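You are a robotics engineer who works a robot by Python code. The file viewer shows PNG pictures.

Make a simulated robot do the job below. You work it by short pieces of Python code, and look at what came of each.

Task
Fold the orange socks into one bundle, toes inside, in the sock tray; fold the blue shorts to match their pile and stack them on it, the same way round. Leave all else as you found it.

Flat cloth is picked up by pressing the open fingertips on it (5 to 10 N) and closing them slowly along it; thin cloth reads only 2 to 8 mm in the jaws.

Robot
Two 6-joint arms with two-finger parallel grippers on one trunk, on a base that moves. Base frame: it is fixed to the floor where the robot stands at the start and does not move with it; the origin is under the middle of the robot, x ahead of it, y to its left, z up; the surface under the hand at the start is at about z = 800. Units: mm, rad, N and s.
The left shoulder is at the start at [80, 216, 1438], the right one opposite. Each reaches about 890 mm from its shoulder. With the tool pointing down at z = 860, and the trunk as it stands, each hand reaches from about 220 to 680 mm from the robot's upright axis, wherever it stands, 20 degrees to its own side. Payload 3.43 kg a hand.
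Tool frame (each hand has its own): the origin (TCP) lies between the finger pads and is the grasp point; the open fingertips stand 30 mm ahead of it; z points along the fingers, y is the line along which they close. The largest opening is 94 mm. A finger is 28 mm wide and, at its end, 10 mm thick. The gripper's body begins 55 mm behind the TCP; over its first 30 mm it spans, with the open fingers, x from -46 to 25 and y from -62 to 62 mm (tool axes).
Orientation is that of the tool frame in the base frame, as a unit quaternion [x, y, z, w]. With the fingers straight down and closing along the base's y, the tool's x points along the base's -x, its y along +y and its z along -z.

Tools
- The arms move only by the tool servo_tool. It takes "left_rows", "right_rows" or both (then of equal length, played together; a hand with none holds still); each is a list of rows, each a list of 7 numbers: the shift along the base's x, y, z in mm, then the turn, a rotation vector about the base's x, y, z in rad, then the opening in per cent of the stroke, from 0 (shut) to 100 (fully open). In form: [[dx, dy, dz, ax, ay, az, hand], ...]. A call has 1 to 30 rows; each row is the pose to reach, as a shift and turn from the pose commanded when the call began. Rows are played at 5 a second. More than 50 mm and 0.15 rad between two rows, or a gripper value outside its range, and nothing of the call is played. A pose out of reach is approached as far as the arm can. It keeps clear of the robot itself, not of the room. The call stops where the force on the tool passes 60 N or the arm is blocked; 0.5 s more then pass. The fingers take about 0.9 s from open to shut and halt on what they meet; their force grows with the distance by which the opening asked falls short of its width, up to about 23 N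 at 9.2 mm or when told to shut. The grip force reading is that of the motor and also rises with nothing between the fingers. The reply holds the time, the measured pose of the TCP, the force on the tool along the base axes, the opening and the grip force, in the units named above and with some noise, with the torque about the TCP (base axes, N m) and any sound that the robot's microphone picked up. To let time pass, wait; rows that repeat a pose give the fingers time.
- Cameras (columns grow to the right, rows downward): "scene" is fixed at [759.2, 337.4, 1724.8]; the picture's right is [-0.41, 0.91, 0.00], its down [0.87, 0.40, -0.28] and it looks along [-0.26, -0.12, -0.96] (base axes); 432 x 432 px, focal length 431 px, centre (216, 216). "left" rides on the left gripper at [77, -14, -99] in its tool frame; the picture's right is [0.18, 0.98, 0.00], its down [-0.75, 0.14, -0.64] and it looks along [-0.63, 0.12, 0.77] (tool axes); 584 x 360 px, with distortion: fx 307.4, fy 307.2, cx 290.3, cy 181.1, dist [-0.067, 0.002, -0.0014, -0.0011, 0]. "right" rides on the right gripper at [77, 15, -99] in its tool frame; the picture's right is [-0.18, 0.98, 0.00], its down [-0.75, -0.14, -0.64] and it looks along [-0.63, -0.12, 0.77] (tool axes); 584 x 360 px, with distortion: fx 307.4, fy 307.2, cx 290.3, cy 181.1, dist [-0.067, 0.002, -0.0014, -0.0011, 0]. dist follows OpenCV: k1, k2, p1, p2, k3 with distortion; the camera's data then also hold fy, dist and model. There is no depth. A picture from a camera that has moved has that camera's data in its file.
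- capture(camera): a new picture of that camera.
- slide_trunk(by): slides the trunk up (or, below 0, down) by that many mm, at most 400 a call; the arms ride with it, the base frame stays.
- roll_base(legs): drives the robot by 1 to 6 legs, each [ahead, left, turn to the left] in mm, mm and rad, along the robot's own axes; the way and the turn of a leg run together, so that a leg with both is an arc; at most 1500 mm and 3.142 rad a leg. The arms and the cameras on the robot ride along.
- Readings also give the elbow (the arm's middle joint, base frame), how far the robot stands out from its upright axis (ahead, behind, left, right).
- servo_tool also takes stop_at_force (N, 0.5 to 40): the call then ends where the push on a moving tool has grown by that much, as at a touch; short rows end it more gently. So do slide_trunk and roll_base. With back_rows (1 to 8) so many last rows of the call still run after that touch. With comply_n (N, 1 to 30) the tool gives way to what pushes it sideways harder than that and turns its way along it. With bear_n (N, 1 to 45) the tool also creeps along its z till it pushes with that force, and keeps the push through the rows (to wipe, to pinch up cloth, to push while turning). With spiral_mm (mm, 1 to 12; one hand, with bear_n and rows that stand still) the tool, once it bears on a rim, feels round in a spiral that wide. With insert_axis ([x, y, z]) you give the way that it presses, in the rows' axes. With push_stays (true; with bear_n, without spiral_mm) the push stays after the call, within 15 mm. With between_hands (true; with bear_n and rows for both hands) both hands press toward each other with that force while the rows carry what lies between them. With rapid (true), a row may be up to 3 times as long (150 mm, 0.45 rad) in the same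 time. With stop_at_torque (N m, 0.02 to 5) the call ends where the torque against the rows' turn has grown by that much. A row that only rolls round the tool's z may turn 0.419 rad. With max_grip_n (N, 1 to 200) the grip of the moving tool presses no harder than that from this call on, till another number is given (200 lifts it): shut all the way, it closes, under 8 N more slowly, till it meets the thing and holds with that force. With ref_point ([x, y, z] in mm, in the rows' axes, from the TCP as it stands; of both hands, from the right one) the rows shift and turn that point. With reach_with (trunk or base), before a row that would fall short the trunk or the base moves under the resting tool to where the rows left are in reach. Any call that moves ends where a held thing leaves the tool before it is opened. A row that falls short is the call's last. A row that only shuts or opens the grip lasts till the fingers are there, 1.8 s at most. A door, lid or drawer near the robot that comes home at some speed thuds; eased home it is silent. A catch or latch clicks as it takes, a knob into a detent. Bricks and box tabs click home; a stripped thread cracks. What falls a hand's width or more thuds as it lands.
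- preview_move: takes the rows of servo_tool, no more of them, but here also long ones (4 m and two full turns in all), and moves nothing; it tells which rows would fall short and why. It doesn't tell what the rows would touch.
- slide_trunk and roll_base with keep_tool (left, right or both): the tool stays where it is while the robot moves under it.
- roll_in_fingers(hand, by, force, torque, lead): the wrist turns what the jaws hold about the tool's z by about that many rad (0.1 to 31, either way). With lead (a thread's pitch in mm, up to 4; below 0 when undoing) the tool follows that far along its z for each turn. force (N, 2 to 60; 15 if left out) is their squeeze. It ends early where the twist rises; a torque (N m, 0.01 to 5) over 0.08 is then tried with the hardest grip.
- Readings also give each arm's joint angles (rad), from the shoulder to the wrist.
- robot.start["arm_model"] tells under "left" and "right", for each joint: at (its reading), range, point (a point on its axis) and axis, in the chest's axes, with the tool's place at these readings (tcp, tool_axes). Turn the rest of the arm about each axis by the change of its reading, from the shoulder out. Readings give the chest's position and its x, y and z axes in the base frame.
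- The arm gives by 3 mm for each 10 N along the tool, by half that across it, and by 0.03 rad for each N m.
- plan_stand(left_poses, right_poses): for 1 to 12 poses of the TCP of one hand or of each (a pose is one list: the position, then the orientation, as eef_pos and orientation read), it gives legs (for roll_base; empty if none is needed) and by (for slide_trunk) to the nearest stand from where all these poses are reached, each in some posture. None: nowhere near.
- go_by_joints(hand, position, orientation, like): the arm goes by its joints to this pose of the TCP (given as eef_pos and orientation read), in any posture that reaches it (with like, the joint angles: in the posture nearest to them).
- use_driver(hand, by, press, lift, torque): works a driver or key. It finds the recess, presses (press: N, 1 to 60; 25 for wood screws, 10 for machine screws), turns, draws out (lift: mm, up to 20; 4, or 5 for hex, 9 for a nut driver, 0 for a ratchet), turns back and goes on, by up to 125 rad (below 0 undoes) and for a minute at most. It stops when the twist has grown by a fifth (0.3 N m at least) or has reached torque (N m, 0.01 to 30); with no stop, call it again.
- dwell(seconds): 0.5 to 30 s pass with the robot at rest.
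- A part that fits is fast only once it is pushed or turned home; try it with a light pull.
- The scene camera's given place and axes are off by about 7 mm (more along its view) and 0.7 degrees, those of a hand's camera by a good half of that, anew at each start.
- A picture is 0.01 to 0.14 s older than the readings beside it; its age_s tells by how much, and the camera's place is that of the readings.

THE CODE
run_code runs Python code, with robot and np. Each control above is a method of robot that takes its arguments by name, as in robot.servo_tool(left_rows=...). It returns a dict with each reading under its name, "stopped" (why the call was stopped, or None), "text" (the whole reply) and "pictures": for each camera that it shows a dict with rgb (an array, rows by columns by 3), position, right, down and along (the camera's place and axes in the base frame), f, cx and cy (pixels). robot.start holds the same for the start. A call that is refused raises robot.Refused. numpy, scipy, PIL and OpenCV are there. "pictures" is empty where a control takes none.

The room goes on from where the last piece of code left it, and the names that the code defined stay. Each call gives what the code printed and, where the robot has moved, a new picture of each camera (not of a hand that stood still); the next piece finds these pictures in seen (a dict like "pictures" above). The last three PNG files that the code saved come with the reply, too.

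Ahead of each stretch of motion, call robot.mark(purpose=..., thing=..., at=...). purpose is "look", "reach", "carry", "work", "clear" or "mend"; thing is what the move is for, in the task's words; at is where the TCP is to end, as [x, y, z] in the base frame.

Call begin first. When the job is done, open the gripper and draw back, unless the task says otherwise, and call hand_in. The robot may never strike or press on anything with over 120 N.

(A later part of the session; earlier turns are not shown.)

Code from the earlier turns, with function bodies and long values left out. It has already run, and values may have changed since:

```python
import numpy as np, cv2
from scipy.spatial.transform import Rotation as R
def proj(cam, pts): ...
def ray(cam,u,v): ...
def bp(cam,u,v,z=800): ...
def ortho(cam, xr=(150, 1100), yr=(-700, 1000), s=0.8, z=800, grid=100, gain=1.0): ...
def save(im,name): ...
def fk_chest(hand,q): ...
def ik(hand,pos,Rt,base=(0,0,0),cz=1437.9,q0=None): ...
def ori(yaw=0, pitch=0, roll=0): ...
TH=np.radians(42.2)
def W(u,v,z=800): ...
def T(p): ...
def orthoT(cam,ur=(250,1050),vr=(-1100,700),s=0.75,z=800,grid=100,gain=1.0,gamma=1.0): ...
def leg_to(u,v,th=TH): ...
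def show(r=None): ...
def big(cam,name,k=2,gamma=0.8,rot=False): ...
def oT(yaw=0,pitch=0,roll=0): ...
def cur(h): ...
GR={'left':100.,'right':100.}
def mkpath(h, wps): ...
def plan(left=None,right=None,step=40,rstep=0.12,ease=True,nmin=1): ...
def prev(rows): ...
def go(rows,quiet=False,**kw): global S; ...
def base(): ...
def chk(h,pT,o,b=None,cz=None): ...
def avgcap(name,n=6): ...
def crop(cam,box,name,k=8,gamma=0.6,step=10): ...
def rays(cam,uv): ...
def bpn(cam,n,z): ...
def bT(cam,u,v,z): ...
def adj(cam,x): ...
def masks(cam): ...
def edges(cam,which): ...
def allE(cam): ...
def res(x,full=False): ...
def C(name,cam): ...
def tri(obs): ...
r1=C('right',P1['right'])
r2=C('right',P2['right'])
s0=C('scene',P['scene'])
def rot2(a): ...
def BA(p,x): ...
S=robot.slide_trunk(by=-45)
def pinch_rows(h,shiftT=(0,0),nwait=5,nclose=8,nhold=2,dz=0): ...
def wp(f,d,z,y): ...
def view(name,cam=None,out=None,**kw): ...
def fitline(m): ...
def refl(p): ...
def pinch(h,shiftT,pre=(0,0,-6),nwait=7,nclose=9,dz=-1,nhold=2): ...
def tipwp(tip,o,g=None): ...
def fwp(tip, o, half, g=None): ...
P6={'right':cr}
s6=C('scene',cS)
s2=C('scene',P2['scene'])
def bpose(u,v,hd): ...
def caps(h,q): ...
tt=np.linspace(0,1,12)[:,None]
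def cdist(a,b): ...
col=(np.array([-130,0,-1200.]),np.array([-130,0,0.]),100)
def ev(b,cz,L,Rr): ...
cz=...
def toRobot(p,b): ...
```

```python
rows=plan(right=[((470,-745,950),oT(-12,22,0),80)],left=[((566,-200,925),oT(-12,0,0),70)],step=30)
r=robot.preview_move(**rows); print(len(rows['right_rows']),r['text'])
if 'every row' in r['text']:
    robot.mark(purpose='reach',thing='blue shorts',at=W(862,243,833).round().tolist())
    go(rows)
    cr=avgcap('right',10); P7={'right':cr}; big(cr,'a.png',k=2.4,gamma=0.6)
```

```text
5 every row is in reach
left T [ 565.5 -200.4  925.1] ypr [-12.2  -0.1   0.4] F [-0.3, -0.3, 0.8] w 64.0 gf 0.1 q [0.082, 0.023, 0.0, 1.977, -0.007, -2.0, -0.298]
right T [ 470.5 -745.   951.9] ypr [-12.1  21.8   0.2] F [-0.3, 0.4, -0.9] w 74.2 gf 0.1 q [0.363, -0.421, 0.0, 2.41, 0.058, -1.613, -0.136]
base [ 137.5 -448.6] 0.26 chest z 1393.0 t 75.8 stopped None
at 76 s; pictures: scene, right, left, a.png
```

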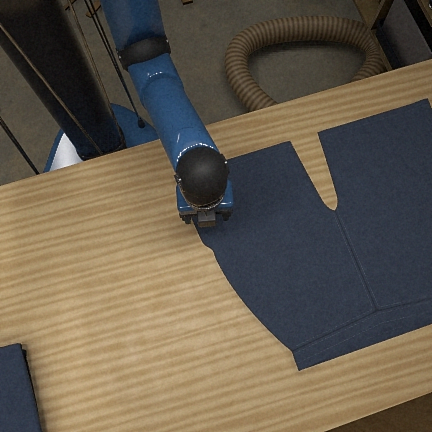

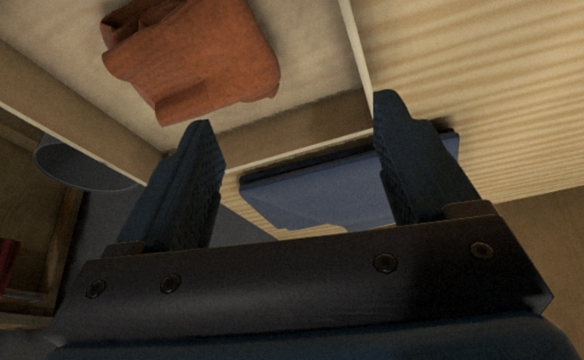

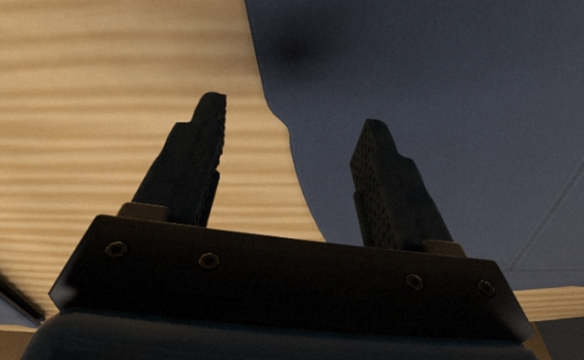

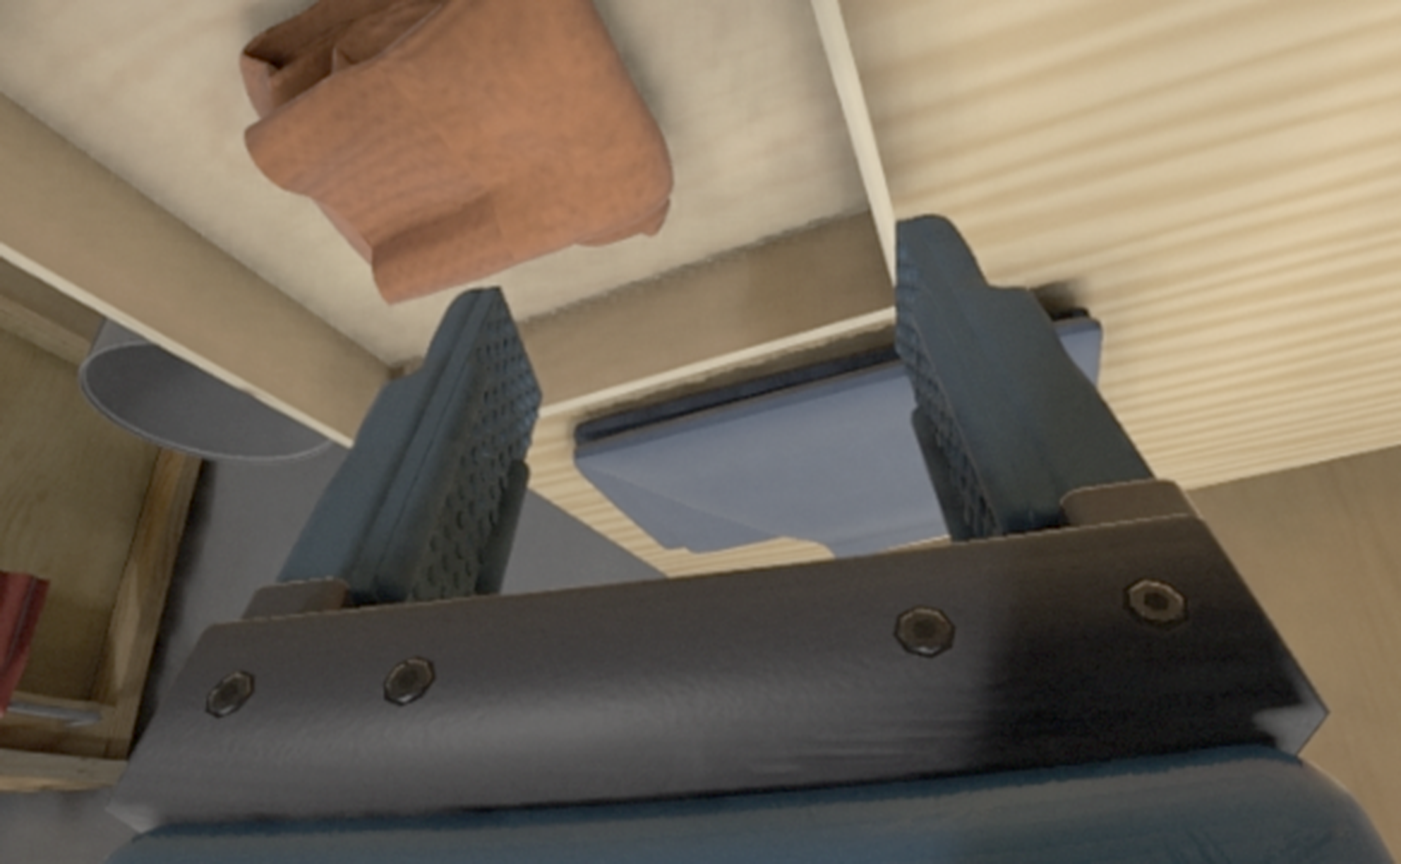

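```python
r7=C('right',P7['right']); r6=C('right',P6['right'])
crop(P7['right'],(225,120,470,240),'a.png',k=6,gamma=0.5)
print('cuff corner far',tri([(r6,(242,187)),(r7,(162,126))]))
print('cuff corner near',tri([(r6,(222,101)),(r7,(102,55))]))
print('cuff valley',tri([(r6,(241,163)),(r7,(155,110))]))
print('fold tip',tri([(r6,(347,185)),(r7,(272,98))]))
print('heel near',tri([(r6,(225,75)),(r7,(101,20))]))
print('hem low',tri([(r2,(413.5,186)),(r7,(278,228))]),'hem up',tri([(r2,(422.5,177)),(r7,(289,230))]))
print('near-left',tri([(r7,(457,134)),(s2,(20,343.3)),(r1,(199,121.5))]))
print('near-right',[bT(r7,240,191,z) for z in (815,825,830)])
print('waist step',tri([(r2,(427,135)),(r7,(324,224))]))
```

```text
cuff corner far (array([ 505.3, -859. ,  863. ]), [0.5, 0.5])
cuff corner near (array([ 444.7, -856.6,  848.4]), [0.1, 0.1])
cuff valley (array([ 491.6, -856.2,  856.1]), [1.7, 1.7])
fold tip (array([ 541.8, -782.2,  835.3]), [0.1, 0.1])
heel near (array([ 437.1, -857.3,  822.6]), [0.8, 0.8])
hem low (array([ 876.2, -927.7,  818.7]), [0.9, 0.9]) hem up (array([ 887.6, -909.9,  822.5]), [1.1, 1.1])
near-left (array([ 686.3, -627. ,  826.1]), [0.8, 0.6, 0.4])
near-right [array([ 712.9, -914.3,  815. ]), array([ 695.6, -903.8,  825. ]), array([ 686.9, -898.6,  830. ])]
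waist step (array([ 888.9, -838.4,  821.7]), [4.0, 4.0])
at 76 s; pictures: a.png
```

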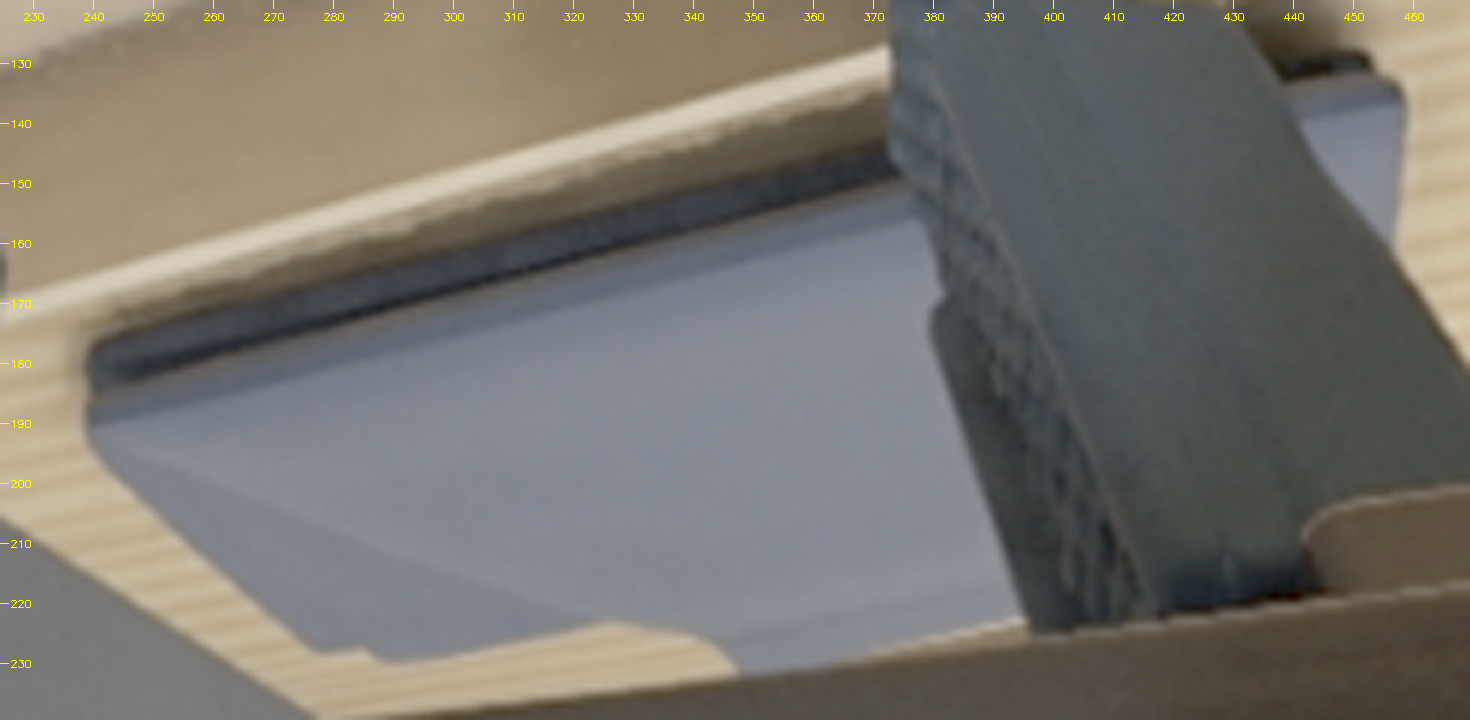

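```python
robot.mark(purpose='work',thing='sock bundle',at=W(478,-835,856).round().tolist())
rows=plan(right=[((476,-815,915),oT(-60,5,0),35),((478,-835,893),oT(-75,0,0),35)],step=30,rstep=0.14)
r=robot.preview_move(**rows); print(len(rows['right_rows']),r['text'])
if 'every row' in r['text']:
    go(rows,quiet=True)
    go(dict(right_rows=[[0,0,-d,0,0,0,35] for d in (8,16,24,31,37)]),stop_at_force=6)
    robot.mark(purpose='clear',thing='sock bundle',at=W(480,-800,940).round().tolist())
    rows=plan(right=[((478,-835,895),oT(-75,0,0),35),((470,-785,938),oT(-50,6,0),75)],step=25,rstep=0.13)
    go(rows)
    cr=avgcap('right',8); P8={'right':cr}; big(cr,'a.png',k=2.4,gamma=0.6)
```

```text
10 every row is in reach
left T [ 565.5 -200.2  925.2] ypr [-12.2  -0.2   0.3] F [-0.5, -0.2, 0.8] w 64.0 gf 0.1 q [0.082, 0.023, 0.0, 1.977, -0.007, -2.0, -0.298]
right T [ 477.7 -835.3  857.2] ypr [-75.  -0.   0.] F [-2.4, -0.5, 1.1] w 32.3 gf 0.0 q [0.588, -0.117, 0.0, 1.908, 0.0, -1.791, 0.721]
base [ 137.4 -448.7] 0.26 chest z 1393.0 t 80.3 stopped None
left T [ 565.5 -200.2  925.2] ypr [-12.2  -0.2   0.3] F [-0.4, -0.3, 0.6] w 64.0 gf 0.0 q [0.082, 0.023, 0.0, 1.977, -0.007, -2.0, -0.298]
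right T [ 469.7 -784.4  937.7] ypr [-50.    6.2   0.1] F [0.6, 0.9, -0.3] w 70.1 gf 0.0 q [0.421, -0.211, 0.0, 2.251, -0.049, -1.943, 0.433]
base [ 137.4 -448.7] 0.26 chest z 1393.0 t 82.0 stopped None
at 82 s; pictures: scene, right, a.png
```

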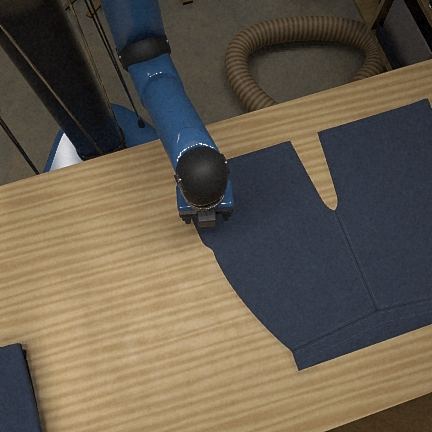

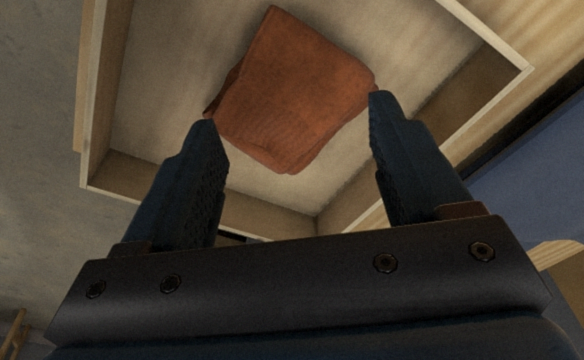

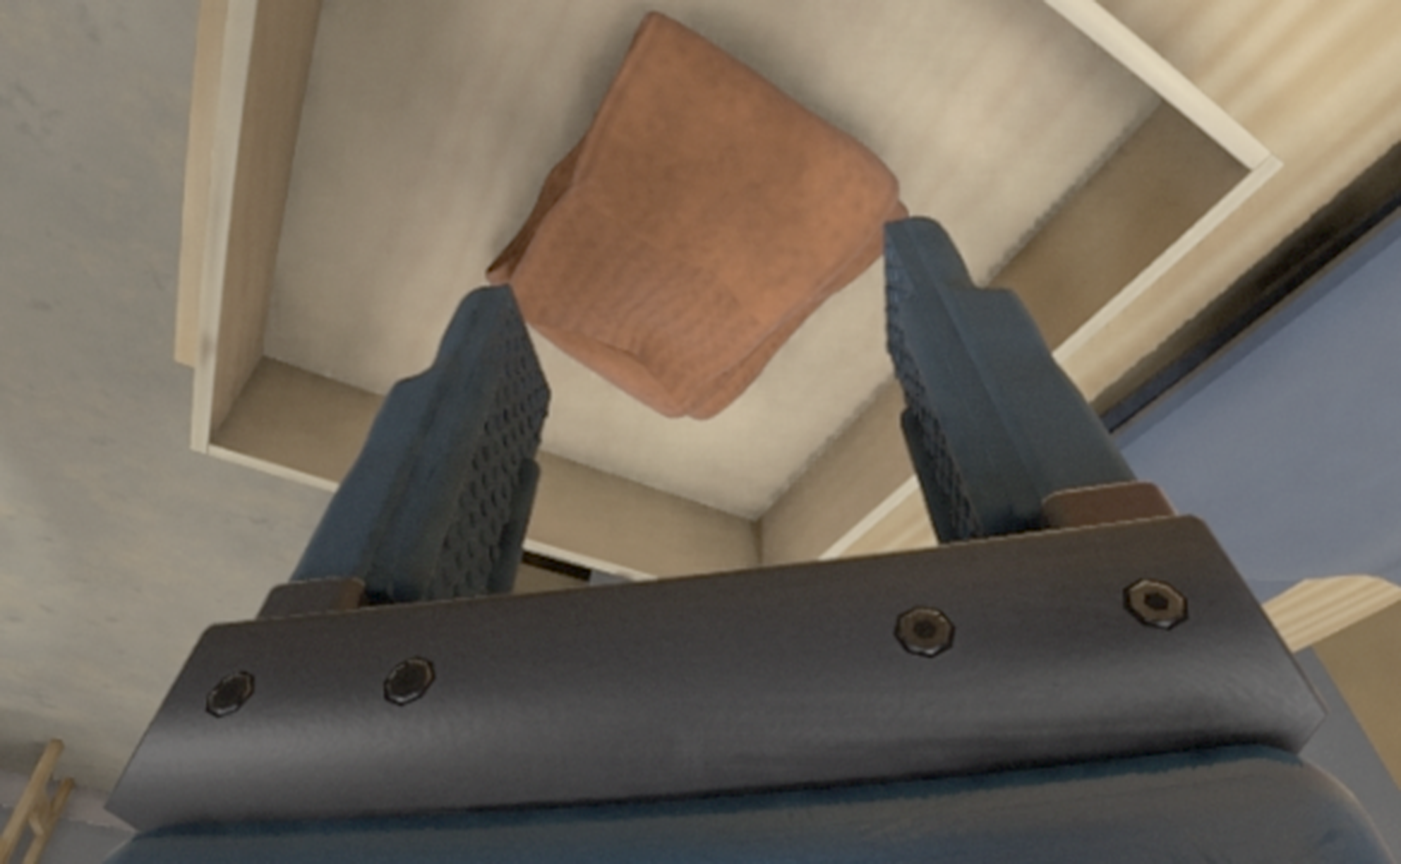

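```python
def conv(pT,o,b,cz):
    # pose planned for stand b / chest height cz -> same pose relative to the robot as it stands now
    b0=base(); Rz=R.from_euler('z',b0[2]-b[2])
    p=Rz.apply(W(*pT)-np.array([b[0],b[1],cz]))+np.array([b0[0],b0[1],S['chest position'][2]])
    return tuple(T(p)),Rz*o
def dry(seq):
    rows={'left_rows':[],'right_rows':[]}
    for b,cz,L,Rr in seq:
        for h,w in (('left',L),('right',Rr)):
            p,o=conv(w[0],w[1],b,cz); p0,o0=cur(h)
            rows[h+'_rows'].append([*map(float,W(*p)-p0),*map(float,(o*o0.inv()).as_rotvec()),GR[h]])
    print(robot.preview_move(**rows)['text'])
cz=1365; bA=bpose(160,55,38)
for vB in (-160,-190,-230):
    bB=bpose(160,vB,38)
    seq=[(bA,cz,((458,358,890),oT(0)),((862,243,900),oT(0))),
         (bA,cz,((458,358,831),oT(0)),((862,243,831),oT(0))),
         (bA,cz,((459,200,950),oT(0,14,-5)),((862,170,905),oT(0,5))),
         (bB,cz,((460,-80,935),oT(0,10,-12)),((864,-30,890),oT(0,3,0))),
         (bB,cz,((461,-170,850),oT(0,0,-12)),((864,-50,850),oT(0,0,-8))),
         (bB,cz,((461,-170,850),oT(0,0,-12)),((864,-145,845),oT(0,0,-10))),
         (bB,cz,((461,-265,845),oT(0,0,-15)),((864,-200,900),oT(0,0,-10)))]
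    print(vB,[ev(*s)[:2] for s in seq]); dry(seq)
```

```text
-160 [([0, 0], 207), ([0, 0], 225), ([0, 0], 93), ([0, 0], 68), ([0, 0], 32), ([0, 0], 27), ([0, 0], -12)]
left hand would fall short: row 5, 6, 7 (row 5: the arm would meet the robot's body; short by 94.0 mm and 0.14 rad; no clear posture reaches the last pose from here; it does with the base -141.0 mm ahead and -141.0 to the left; with reach_with the robot looks for a place from which the rows are in reach)
-190 [([0, 0], 207), ([0, 0], 225), ([0, 0], 93), ([0, 0], 85), ([0, 0], 53), ([0, 0], 44), ([0, 0], 0)]
left hand would fall short: row 5, 6, 7 (row 5: the arm would meet the robot's body; short by 46.0 mm and 0.052 rad; no clear posture reaches the last pose from here; it does with the base -200.0 mm ahead and 0.0 to the left; with reach_with the robot looks for a place from which the rows are in reach)
-230 [([0, 0], 207), ([0, 0], 225), ([0, 0], 93), ([0, 0], 112), ([0, 0], 99), ([0, 0], 68), ([0, 0], 20)]
left hand would fall short: row 7 (row 7: the arm would meet the robot's body; short by 83.0 mm and 0.052 rad; no clear posture reaches the last pose from here; it does with the base -100.0 mm ahead and 0.0 to the left; it does with the tool turned by [-0.524, -0.035, 0.0] rad about the base axes; with reach_with the robot looks for a place from which the rows are in reach)
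at 82 s; pictures: scene
```

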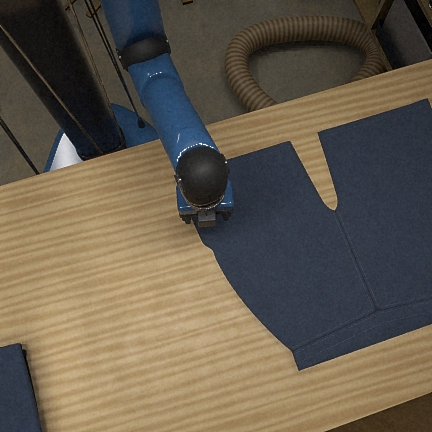

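```python
for hd,vA,vB in [(38,55,-235),(33,85,-235),(30,105,-215)]:
    bA=bpose(160,vA,hd); bB=bpose(160,vB,hd)
    seq=[(bA,cz,((458,358,890),oT(0)),((862,243,900),oT(0))),
         (bA,cz,((458,358,831),oT(0)),((862,243,831),oT(0))),
         (bB,cz,((460,-80,935),oT(0,10,-12)),((864,-30,890),oT(0,3,0))),
         (bB,cz,((461,-170,850),oT(0,0,-12)),((864,-50,850),oT(0,4,0))),
         (bB,cz,((461,-170,850),oT(0,0,-12)),((864,-145,845),oT(0,0,-10))),
         (bB,cz,((461,-170,850),oT(0,0,-12)),((780,-400,900),oT(0,0,0))),
         (bB,cz,((461,-275,845),oT(0,0,-15)),((780,-400,900),oT(0,0,0)))]
    print(hd,vA,vB,[ev(*s)[:2] for s in seq]); dry(seq)
```

```text
38 55 -235 [([0, 0], 207), ([0, 0], 225), ([0, 0], 116), ([0, 0], 60), ([0, 0], 71), ([0, 0], 103), ([0, 0], 28)]
left hand would fall short: row 7 (row 7: the arm would meet the robot's body; short by 88.0 mm and 0.035 rad; no clear posture reaches the last pose from here; it does with the base -100.0 mm ahead and 0.0 to the left; it does with the tool turned by [-0.524, -0.035, 0.0] rad about the base axes; with reach_with the robot looks for a place from which the rows are in reach)
33 85 -235 [([0, 0], 198), ([0, 0], 220), ([0, 0], 131), ([0, 0], 82), ([0, 0], 85), ([0, 0], 115), ([0, 0], 38)]
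left hand would fall short: row 7 (row 7: the arm would meet the robot's body; short by 61.0 mm and 0.035 rad; no clear posture reaches the last pose from here; it does with the base -100.0 mm ahead and 0.0 to the left; it does with the tool turned by [-0.524, -0.087, 0.0] rad about the base axes; with reach_with the robot looks for a place from which the rows are in reach)
30 105 -215 [([0, 0], 191), ([0, 0], 217), ([0, 0], 125), ([0, 0], 78), ([0, 0], 80), ([0, 0], 110), ([0, 0], 36)]
left hand would fall short: row 7 (row 7: the arm would meet the robot's body; short by 69.0 mm and 0.035 rad; no clear posture reaches the last pose from here; it does with the base -100.0 mm ahead and 0.0 to the left; it does with the tool turned by [-0.506, -0.105, 0.0] rad about the base axes; with reach_with the robot looks for a place from which the rows are in reach)
at 82 s; pictures: scene
```

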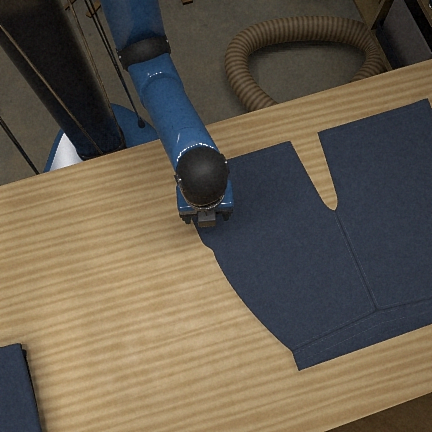

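```python
cz=1355; bA=bpose(165,65,38); bB=bpose(165,-230,38)
print(ev(bA,cz,((456,364,830),oT(0)),((875,250,830),oT(0))))
print(ev(bB,cz,((460,-80,935),oT(0,14,-12)),((877,0,905),oT(0,8))))
print(ev(bB,cz,((461,-168,845),oT(0,0,-12)),((877,-48,845),oT(0,5,-8))))
pl,ol=conv((430,364,893),oT(0),bA,cz); pr,orr=conv((850,250,905),oT(0),bA,cz); print(np.round(pl),np.round(pr))
rows=plan(left=[(pl,ol,68)],right=[(pr,orr,68)],step=40)
r=robot.preview_move(**rows); print(len(rows['right_rows']),r['text'])
if 'every row' in r['text']:
    robot.mark(purpose='reach',thing='left edge of the blue shorts',at=W(456,364,831).round().tolist())
    go(rows); P9={'right':avgcap('right',4)}
    l=leg_to(165,65,TH+np.radians(38)); print(l)
    S=robot.roll_base(legs=[l]); show()
    if S['stopped'] is None:
        S=robot.slide_trunk(by=-38); show()
```

```text
([0, 0], 227, 146, array([-0.45,  0.04,  0.  ,  1.77,  0.  , -1.81, -0.22]), array([ 0.13,  0.86,  0.  ,  0.47, -0.  , -1.33,  0.54]))
([0, 0], 112, 146, array([-0.75, -0.02,  0.  ,  2.15,  0.2 , -1.87,  0.14]), array([ 0.04,  0.78,  0.  ,  0.85, -0.08, -1.52,  0.62]))
([0, 0], 76, 140, array([-0.97,  0.08,  0.  ,  1.75,  0.2 , -1.77,  0.35]), array([ 0.08,  0.83,  0.  ,  0.57, -0.17, -1.41,  0.62]))
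[ 530. -374.  931.] [ 792. -722.  943.]
10 every row is in reach
left T [ 531.  -374.2  929.9] ypr [-37.7   0.2  -0.1] F [0.0, 0.1, 1.8] w 64.0 gf 0.1 q [-0.429, 0.014, 0.0, 2.004, 0.002, -2.014, -0.229]
right T [ 792.2 -722.2  942.6] ypr [-38.1  -0.1   0.1] F [-1.1, 0.7, -0.3] w 64.0 gf 0.2 q [0.106, 0.688, 0.0, 1.035, 0.002, -1.723, 0.559]
base [ 137.4 -448.7] 0.26 chest z 1393.0 t 84.5 stopped None
[197.95590101500244, 485.0250342899541, 0.6587540600994523]
left T [437.  365.1 929.3] ypr [-0.3  0.2 -0.1] F [0.2, -1.0, 1.4] w 64.0 gf 0.0 q [-0.431, 0.014, 0.0, 2.002, 0.002, -2.014, -0.227]
right T [855.8 248.4 942.8] ypr [-0.6 -0.1  0. ] F [-0.5, 0.9, -1.2] w 64.0 gf 0.1 q [0.106, 0.688, 0.0, 1.035, 0.003, -1.723, 0.559]
base [169.3  67.3] 37.67 chest z 1393.0 t 88.1 stopped None
left T [437.2 364.4 892.1] ypr [-0.3  0.2 -0.1] F [0.6, 0.1, 1.2] w 64.0 gf 0.0 q [-0.429, 0.014, 0.0, 2.004, 0.002, -2.014, -0.227]
right T [855.7 247.6 905.4] ypr [-0.6 -0.1  0. ] F [-1.6, -1.1, -0.5] w 64.0 gf 0.1 q [0.105, 0.688, 0.0, 1.037, 0.002, -1.724, 0.56]
base [169.4  67.3] 37.67 chest z 1355.2 t 89.2 stopped None
at 89 s; pictures: scene, right, left
```

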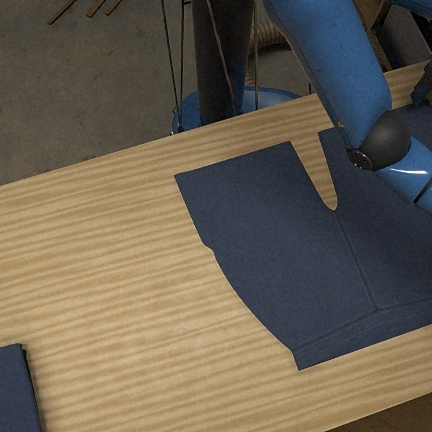

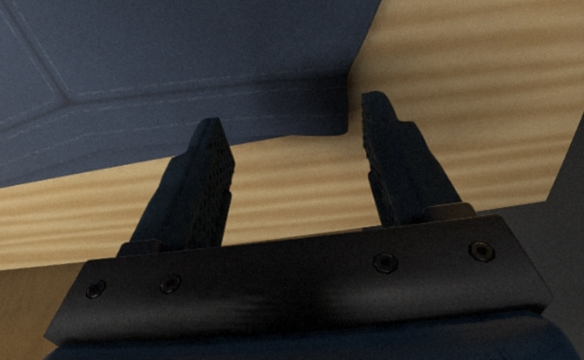

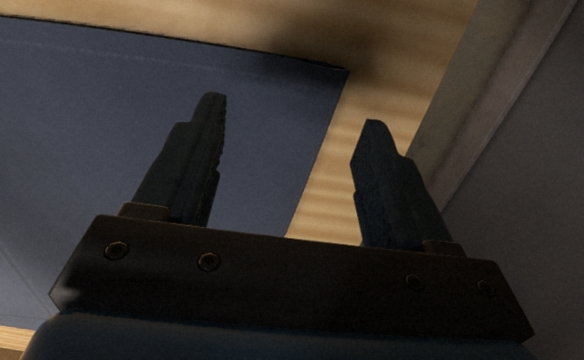

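```python
P10={k:avgcap(k,8) for k in ['left','right']}
view('left',P10['left'],out='a.png',ur=(380,600),vr=(260,520),s=4,z=803,grid=20,gamma=0.55)
view('right',P10['right'],out='b.png',ur=(780,960),vr=(120,380),s=4,z=803,grid=20,gamma=0.55)
big(P10['right'],'c.png',k=2.4,gamma=0.55)
```

```text
at 89 s; pictures: a.png, b.png, c.png
```

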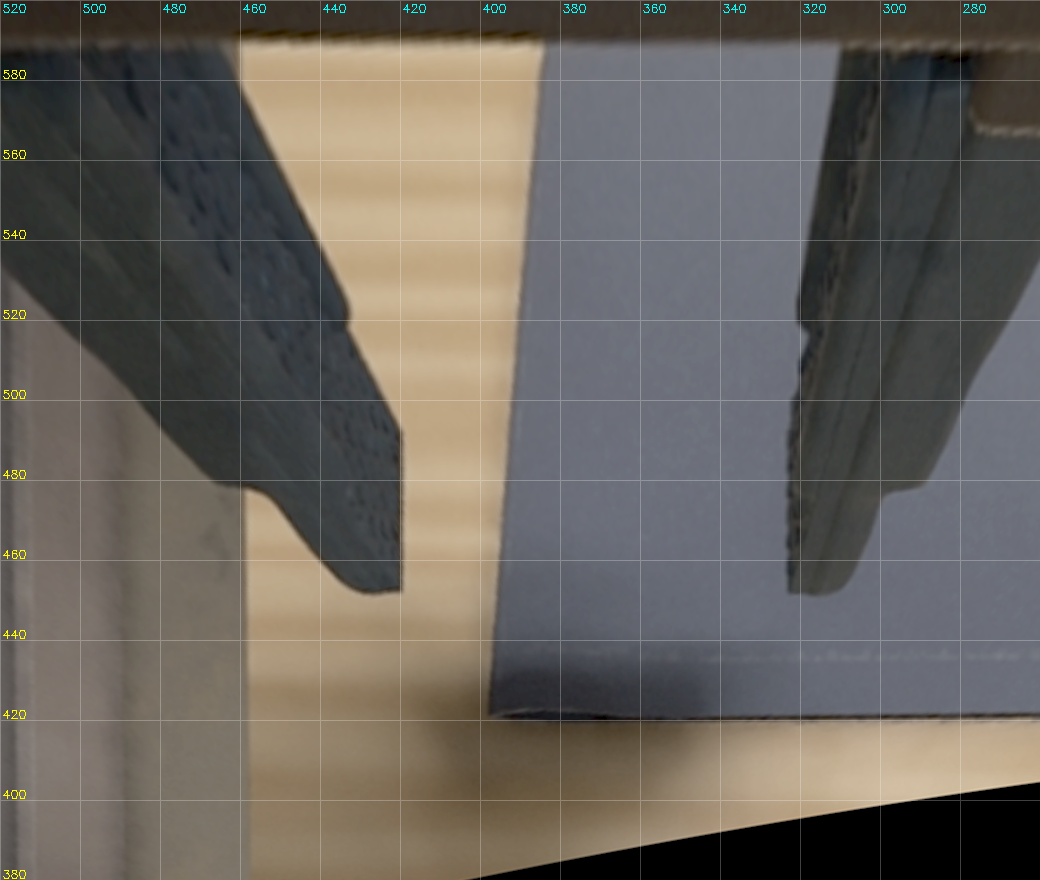

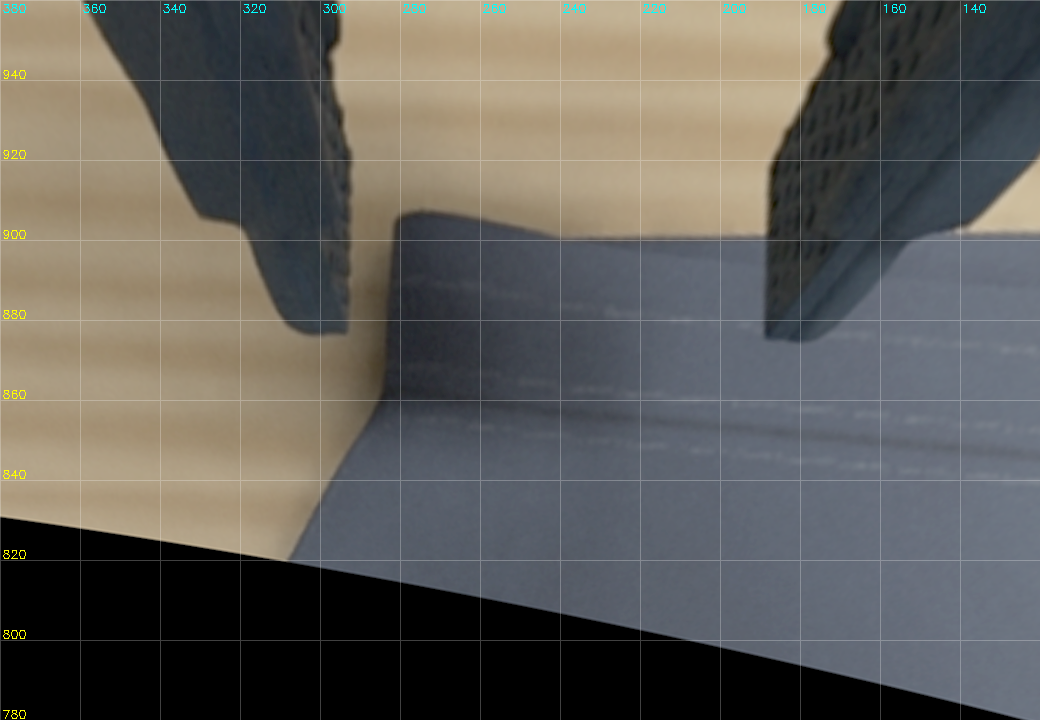

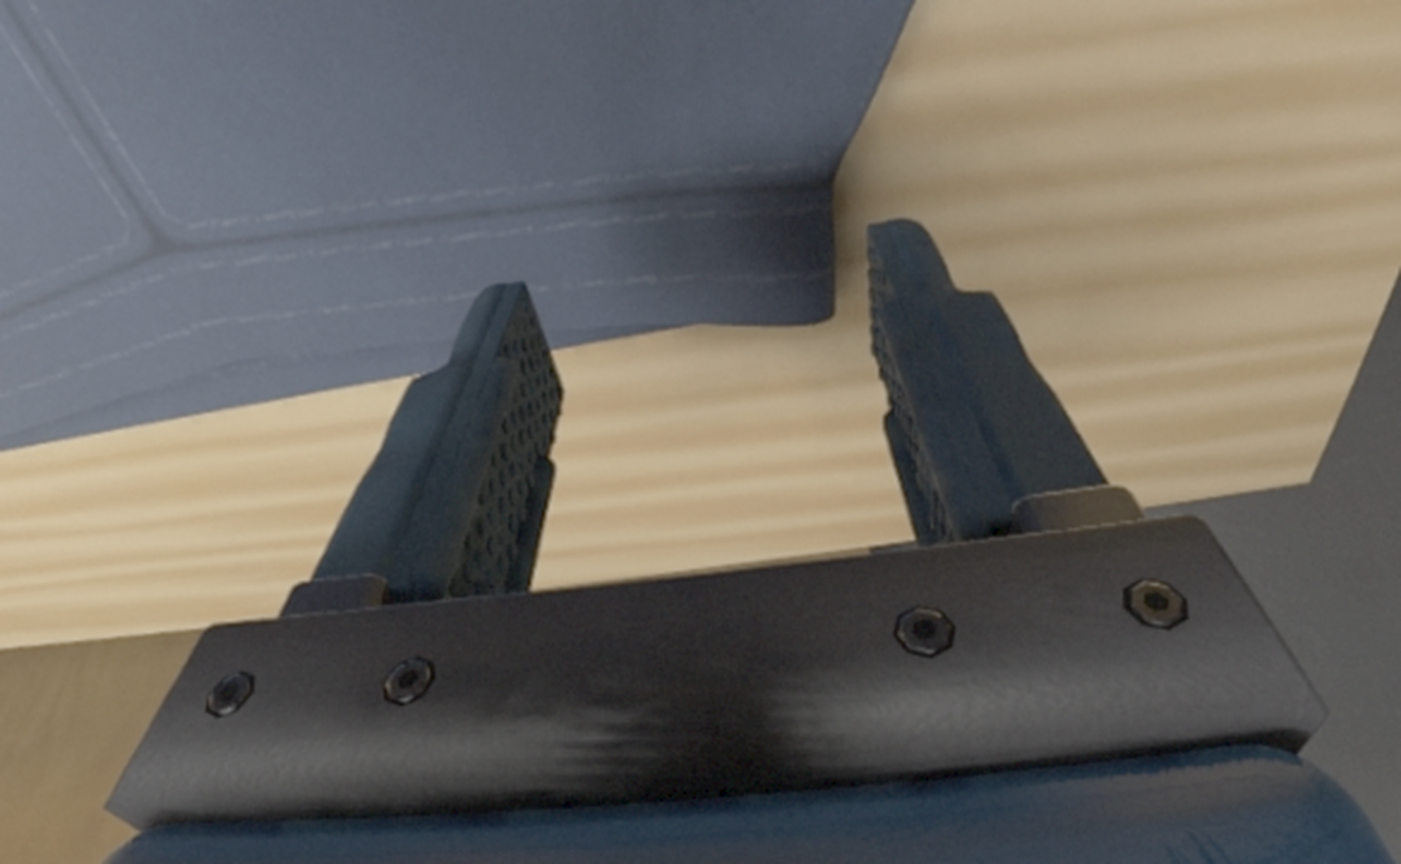

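```python
rows=plan(left=[((449,367,862),oT(0,0,-1.5)),((452,367,841),oT(0,0,-2.2))],right=[((872,253,866),oT(0,0,-1.5)),((876,254,841),oT(0,0,-2.2))],step=20)
r=robot.preview_move(**rows); print(len(rows['right_rows']),r['text'])
if 'every row' in r['text']:
    go(rows)
    go(dict(left_rows=[[0,0,-4,0,0,0,68]]*8,right_rows=[[0,0,-4,0,0,0,68]]*8),bear_n=10,push_stays=True)
    a=crop(avgcap('left',4),(170,40,430,220),None,k=4,gamma=0.5); b=crop(avgcap('right',4),(170,40,430,220),None,k=4,gamma=0.5); save(np.vstack([a,b]),'a.png')
```

```text
5 every row is in reach
left T [452.1 367.  840.3] ypr [ 0.3 -0.2 -2. ] F [0.2, -0.1, 1.0] w 64.0 gf 0.0 q [-0.414, 0.028, 0.0, 1.822, 0.035, -1.861, -0.227]
right T [876.6 253.8 840.2] ypr [-0.1 -0.  -2. ] F [-0.8, -1.3, -0.1] w 64.0 gf 0.0 q [0.105, 0.862, 0.0, 0.501, -0.028, -1.379, 0.557]
base [169.4  67.3] 37.67 chest z 1355.2 t 90.6 stopped None
left T [451.8 366.2 831. ] ypr [ 0.4  0.  -1.9] F [0.3, -0.1, 8.5] w 64.0 gf 0.1 q [-0.415, 0.024, 0.0, 1.794, 0.033, -1.827, -0.223]
right T [877.  253.8 831.2] ypr [-0.1  0.3 -2.2] F [-2.2, -0.7, 10.1] w 64.0 gf 0.0 q [0.103, 0.944, 0.0, 0.298, -0.037, -1.26, 0.565]
base [169.4  67.3] 37.67 chest z 1355.1 t 92.3 stopped None
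at 92 s; pictures: scene, right, left, a.png
```

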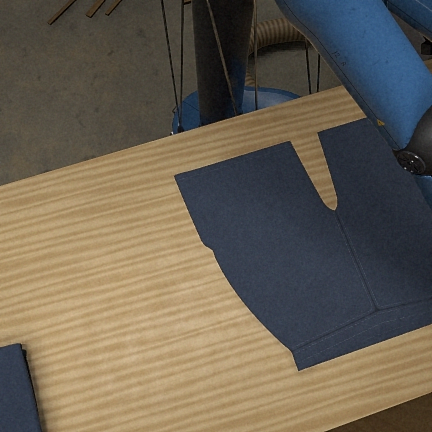

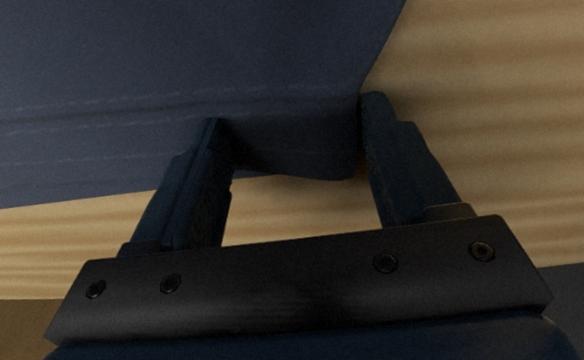

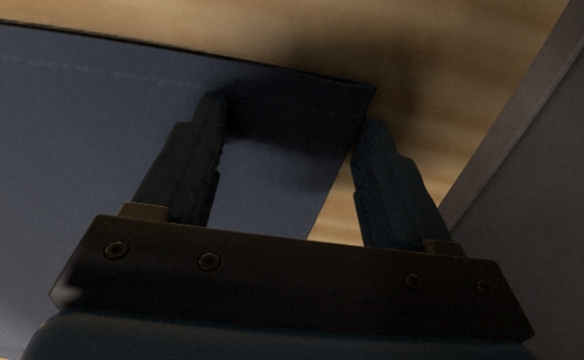

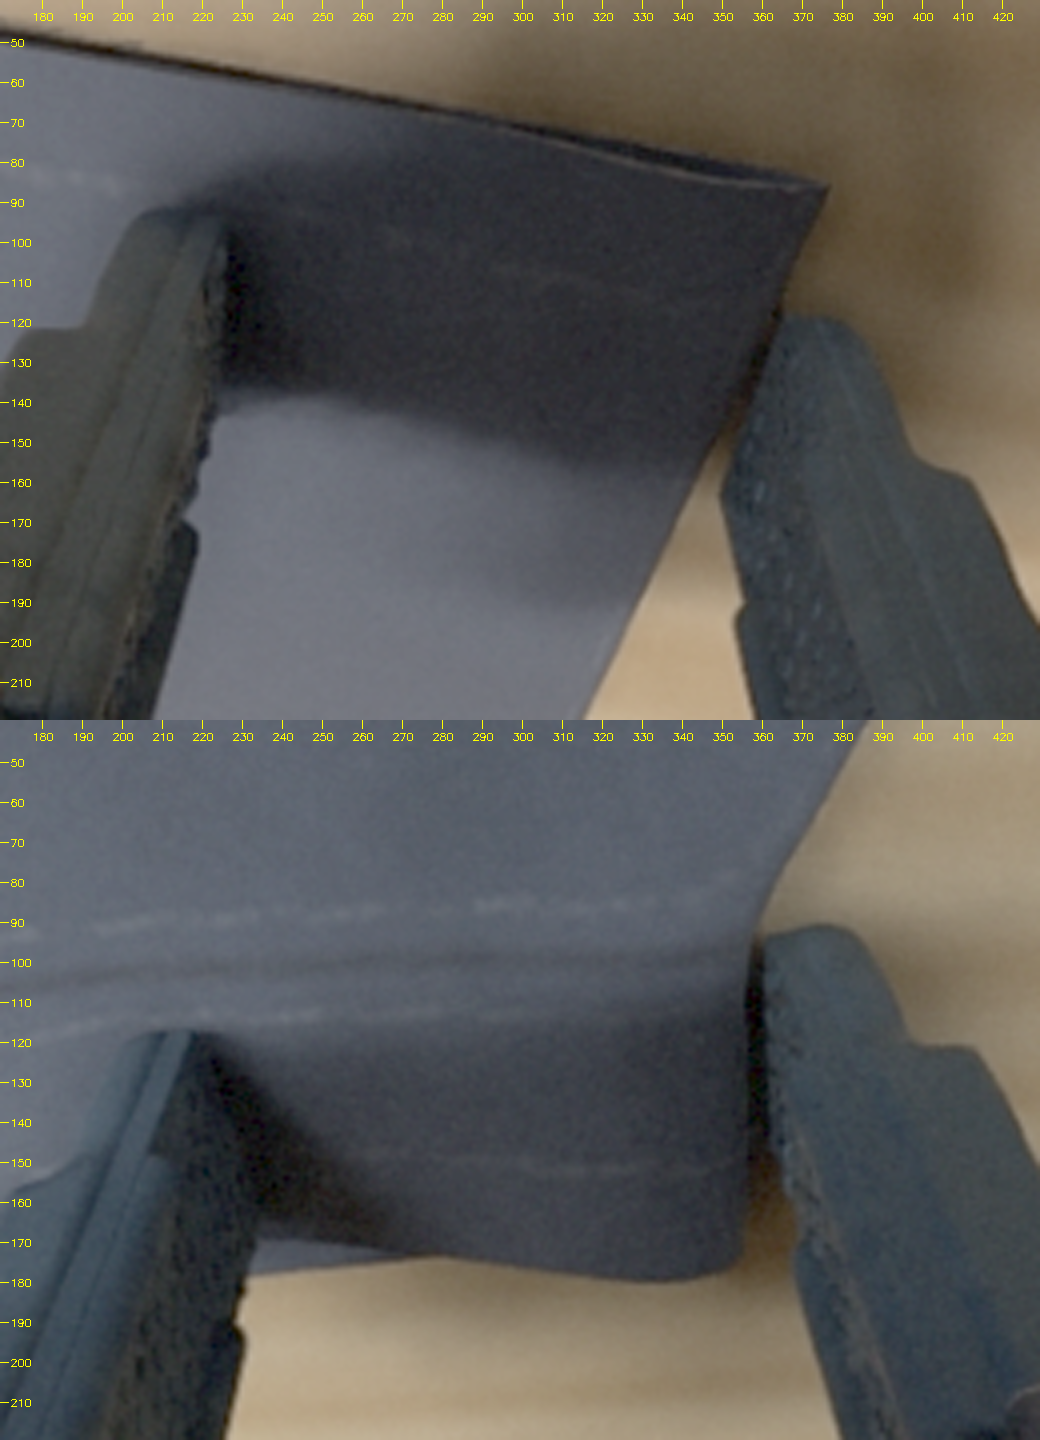

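```python
go(dict(left_rows=pinch('left',(0,-28),pre=(0,0,0),nwait=1,dz=-0.5),right_rows=pinch('right',(0,-28),pre=(0,0,0),nwait=1,dz=-0.5)),bear_n=10)
a=crop(avgcap('left',4),(170,20,430,220),None,k=4,gamma=0.5); b=crop(avgcap('right',4),(170,20,430,220),None,k=4,gamma=0.5); save(np.hstack([a,b]),'a.png')
```

```text
left T [451.9 339.5 831.6] ypr [ 0.2  0.4 -2.1] F [-0.7, 2.5, 8.9] w 6.7 gf 22.9 q [-0.487, 0.007, 0.0, 1.815, 0.038, -1.822, -0.155]
right T [876.7 228.4 832.5] ypr [-0.   0.1 -1.7] F [-5.2, 1.9, 9.6] w 6.7 gf 19.7 q [0.143, 0.792, 0.0, 0.607, -0.028, -1.415, 0.515]
base [169.4  67.4] 37.67 chest z 1355.1 t 94.9 stopped None
at 95 s; pictures: scene, right, left
```

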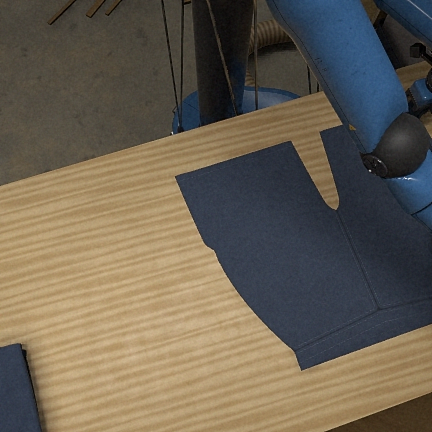

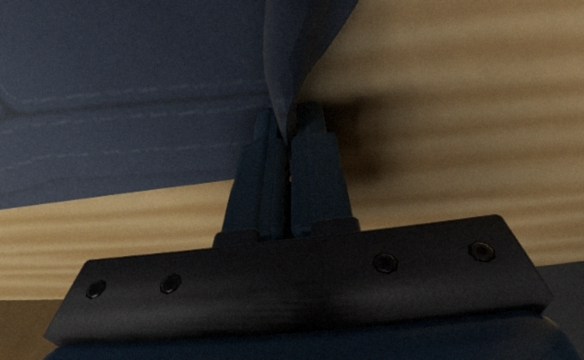

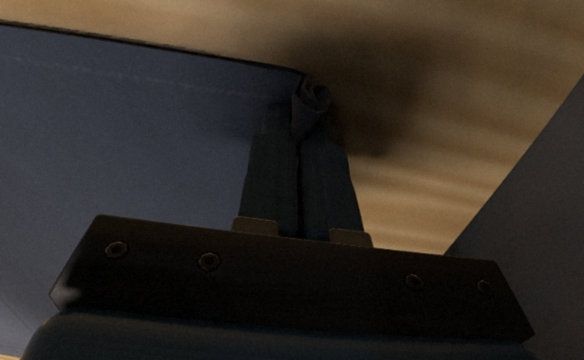

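```python
Lw=[tipwp((452,328,830),oT(0,1,-2)),tipwp((453,285,880),oT(0,6,-2)),tipwp((454,245,908),oT(0,10,-3)),tipwp((454,205,920),oT(0,13,-4))]
Rw=[tipwp((876,225,818),oT(0,0,-2)),tipwp((876,214,850),oT(0,1,-2)),tipwp((877,200,875),oT(0,3,-2)),tipwp((878,185,890),oT(0,5,-2))]
rows=plan(left=Lw,right=Rw,step=18)
r=robot.preview_move(**rows); print(len(rows['right_rows']),r['text'])
if 'every row' in r['text']:
    robot.mark(purpose='work',thing='blue shorts, left half over the right',at=W(456,-161,838).round().tolist())
    go(rows)
    if S['left_grip_width']>2 and S['right_grip_width']>2:
        h=base()[2]; bu,bv=T([base()[0],base()[1],0])[:2]
        S=robot.roll_base(legs=[leg_to(bu,bv-190,h)]); show()
```

```text
12 every row is in reach
left T [446.9 205.9 944.5] ypr [ 0.1 12.6 -4.1] F [1.0, 0.0, 1.4] w 6.7 gf 22.9 q [-0.873, -0.026, 0.0, 2.21, 0.026, -1.951, 0.225]
right T [875.  182.2 914.2] ypr [ 0.1  4.9 -2.4] F [-1.7, 0.9, -1.3] w 6.7 gf 19.5 q [0.194, 0.599, 0.0, 1.218, -0.075, -1.759, 0.442]
base [169.4  67.3] 37.67 chest z 1355.1 t 97.7 stopped None
left T [446.5  14.7 944.2] ypr [ 0.  12.5 -4.2] F [0.4, 0.8, 0.6] w 6.7 gf 23.1 q [-0.873, -0.024, 0.0, 2.208, 0.026, -1.951, 0.225]
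right T [874.2  -9.5 914. ] ypr [ 0.1  4.9 -2.4] F [-1.3, 0.0, -1.1] w 6.7 gf 19.7 q [0.194, 0.599, 0.0, 1.218, -0.075, -1.759, 0.442]
base [ 164.3 -124.7] 37.5 chest z 1355.1 t 100.2 stopped None
at 100 s; pictures: scene, right, left
```

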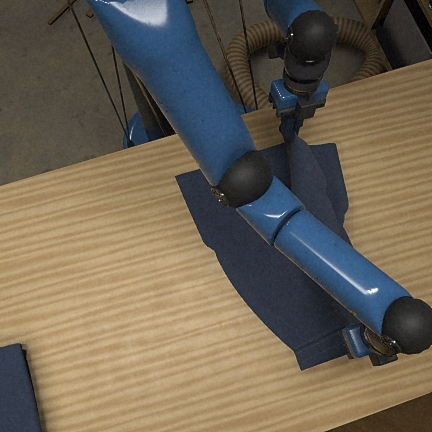

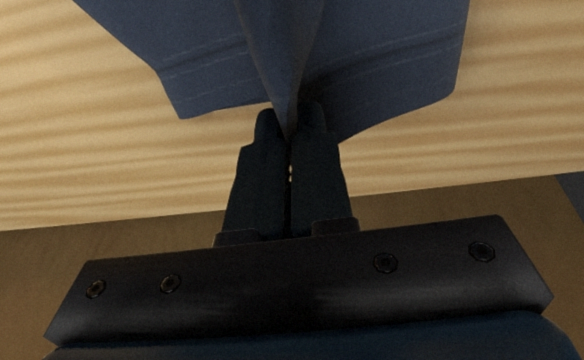

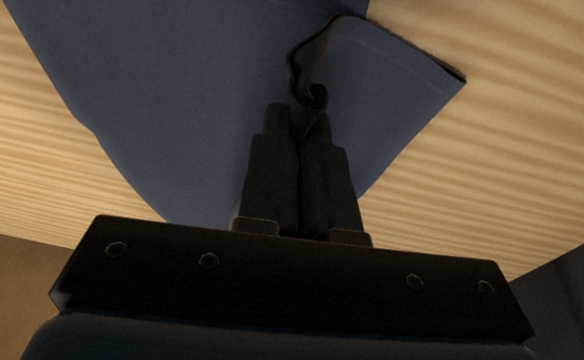

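```python
view('scene',out='a.png',ur=(380,950),vr=(-280,280),s=1.8,z=805,gamma=0.55)
view('left',out='b.png',ur=(380,700),vr=(-260,220),s=2.4,z=805,gamma=0.5)
view('right',out='c.png',ur=(780,980),vr=(-200,180),s=3,z=805,gamma=0.55,grid=20);
```

```text
at 100 s; pictures: a.png, b.png, c.png
```

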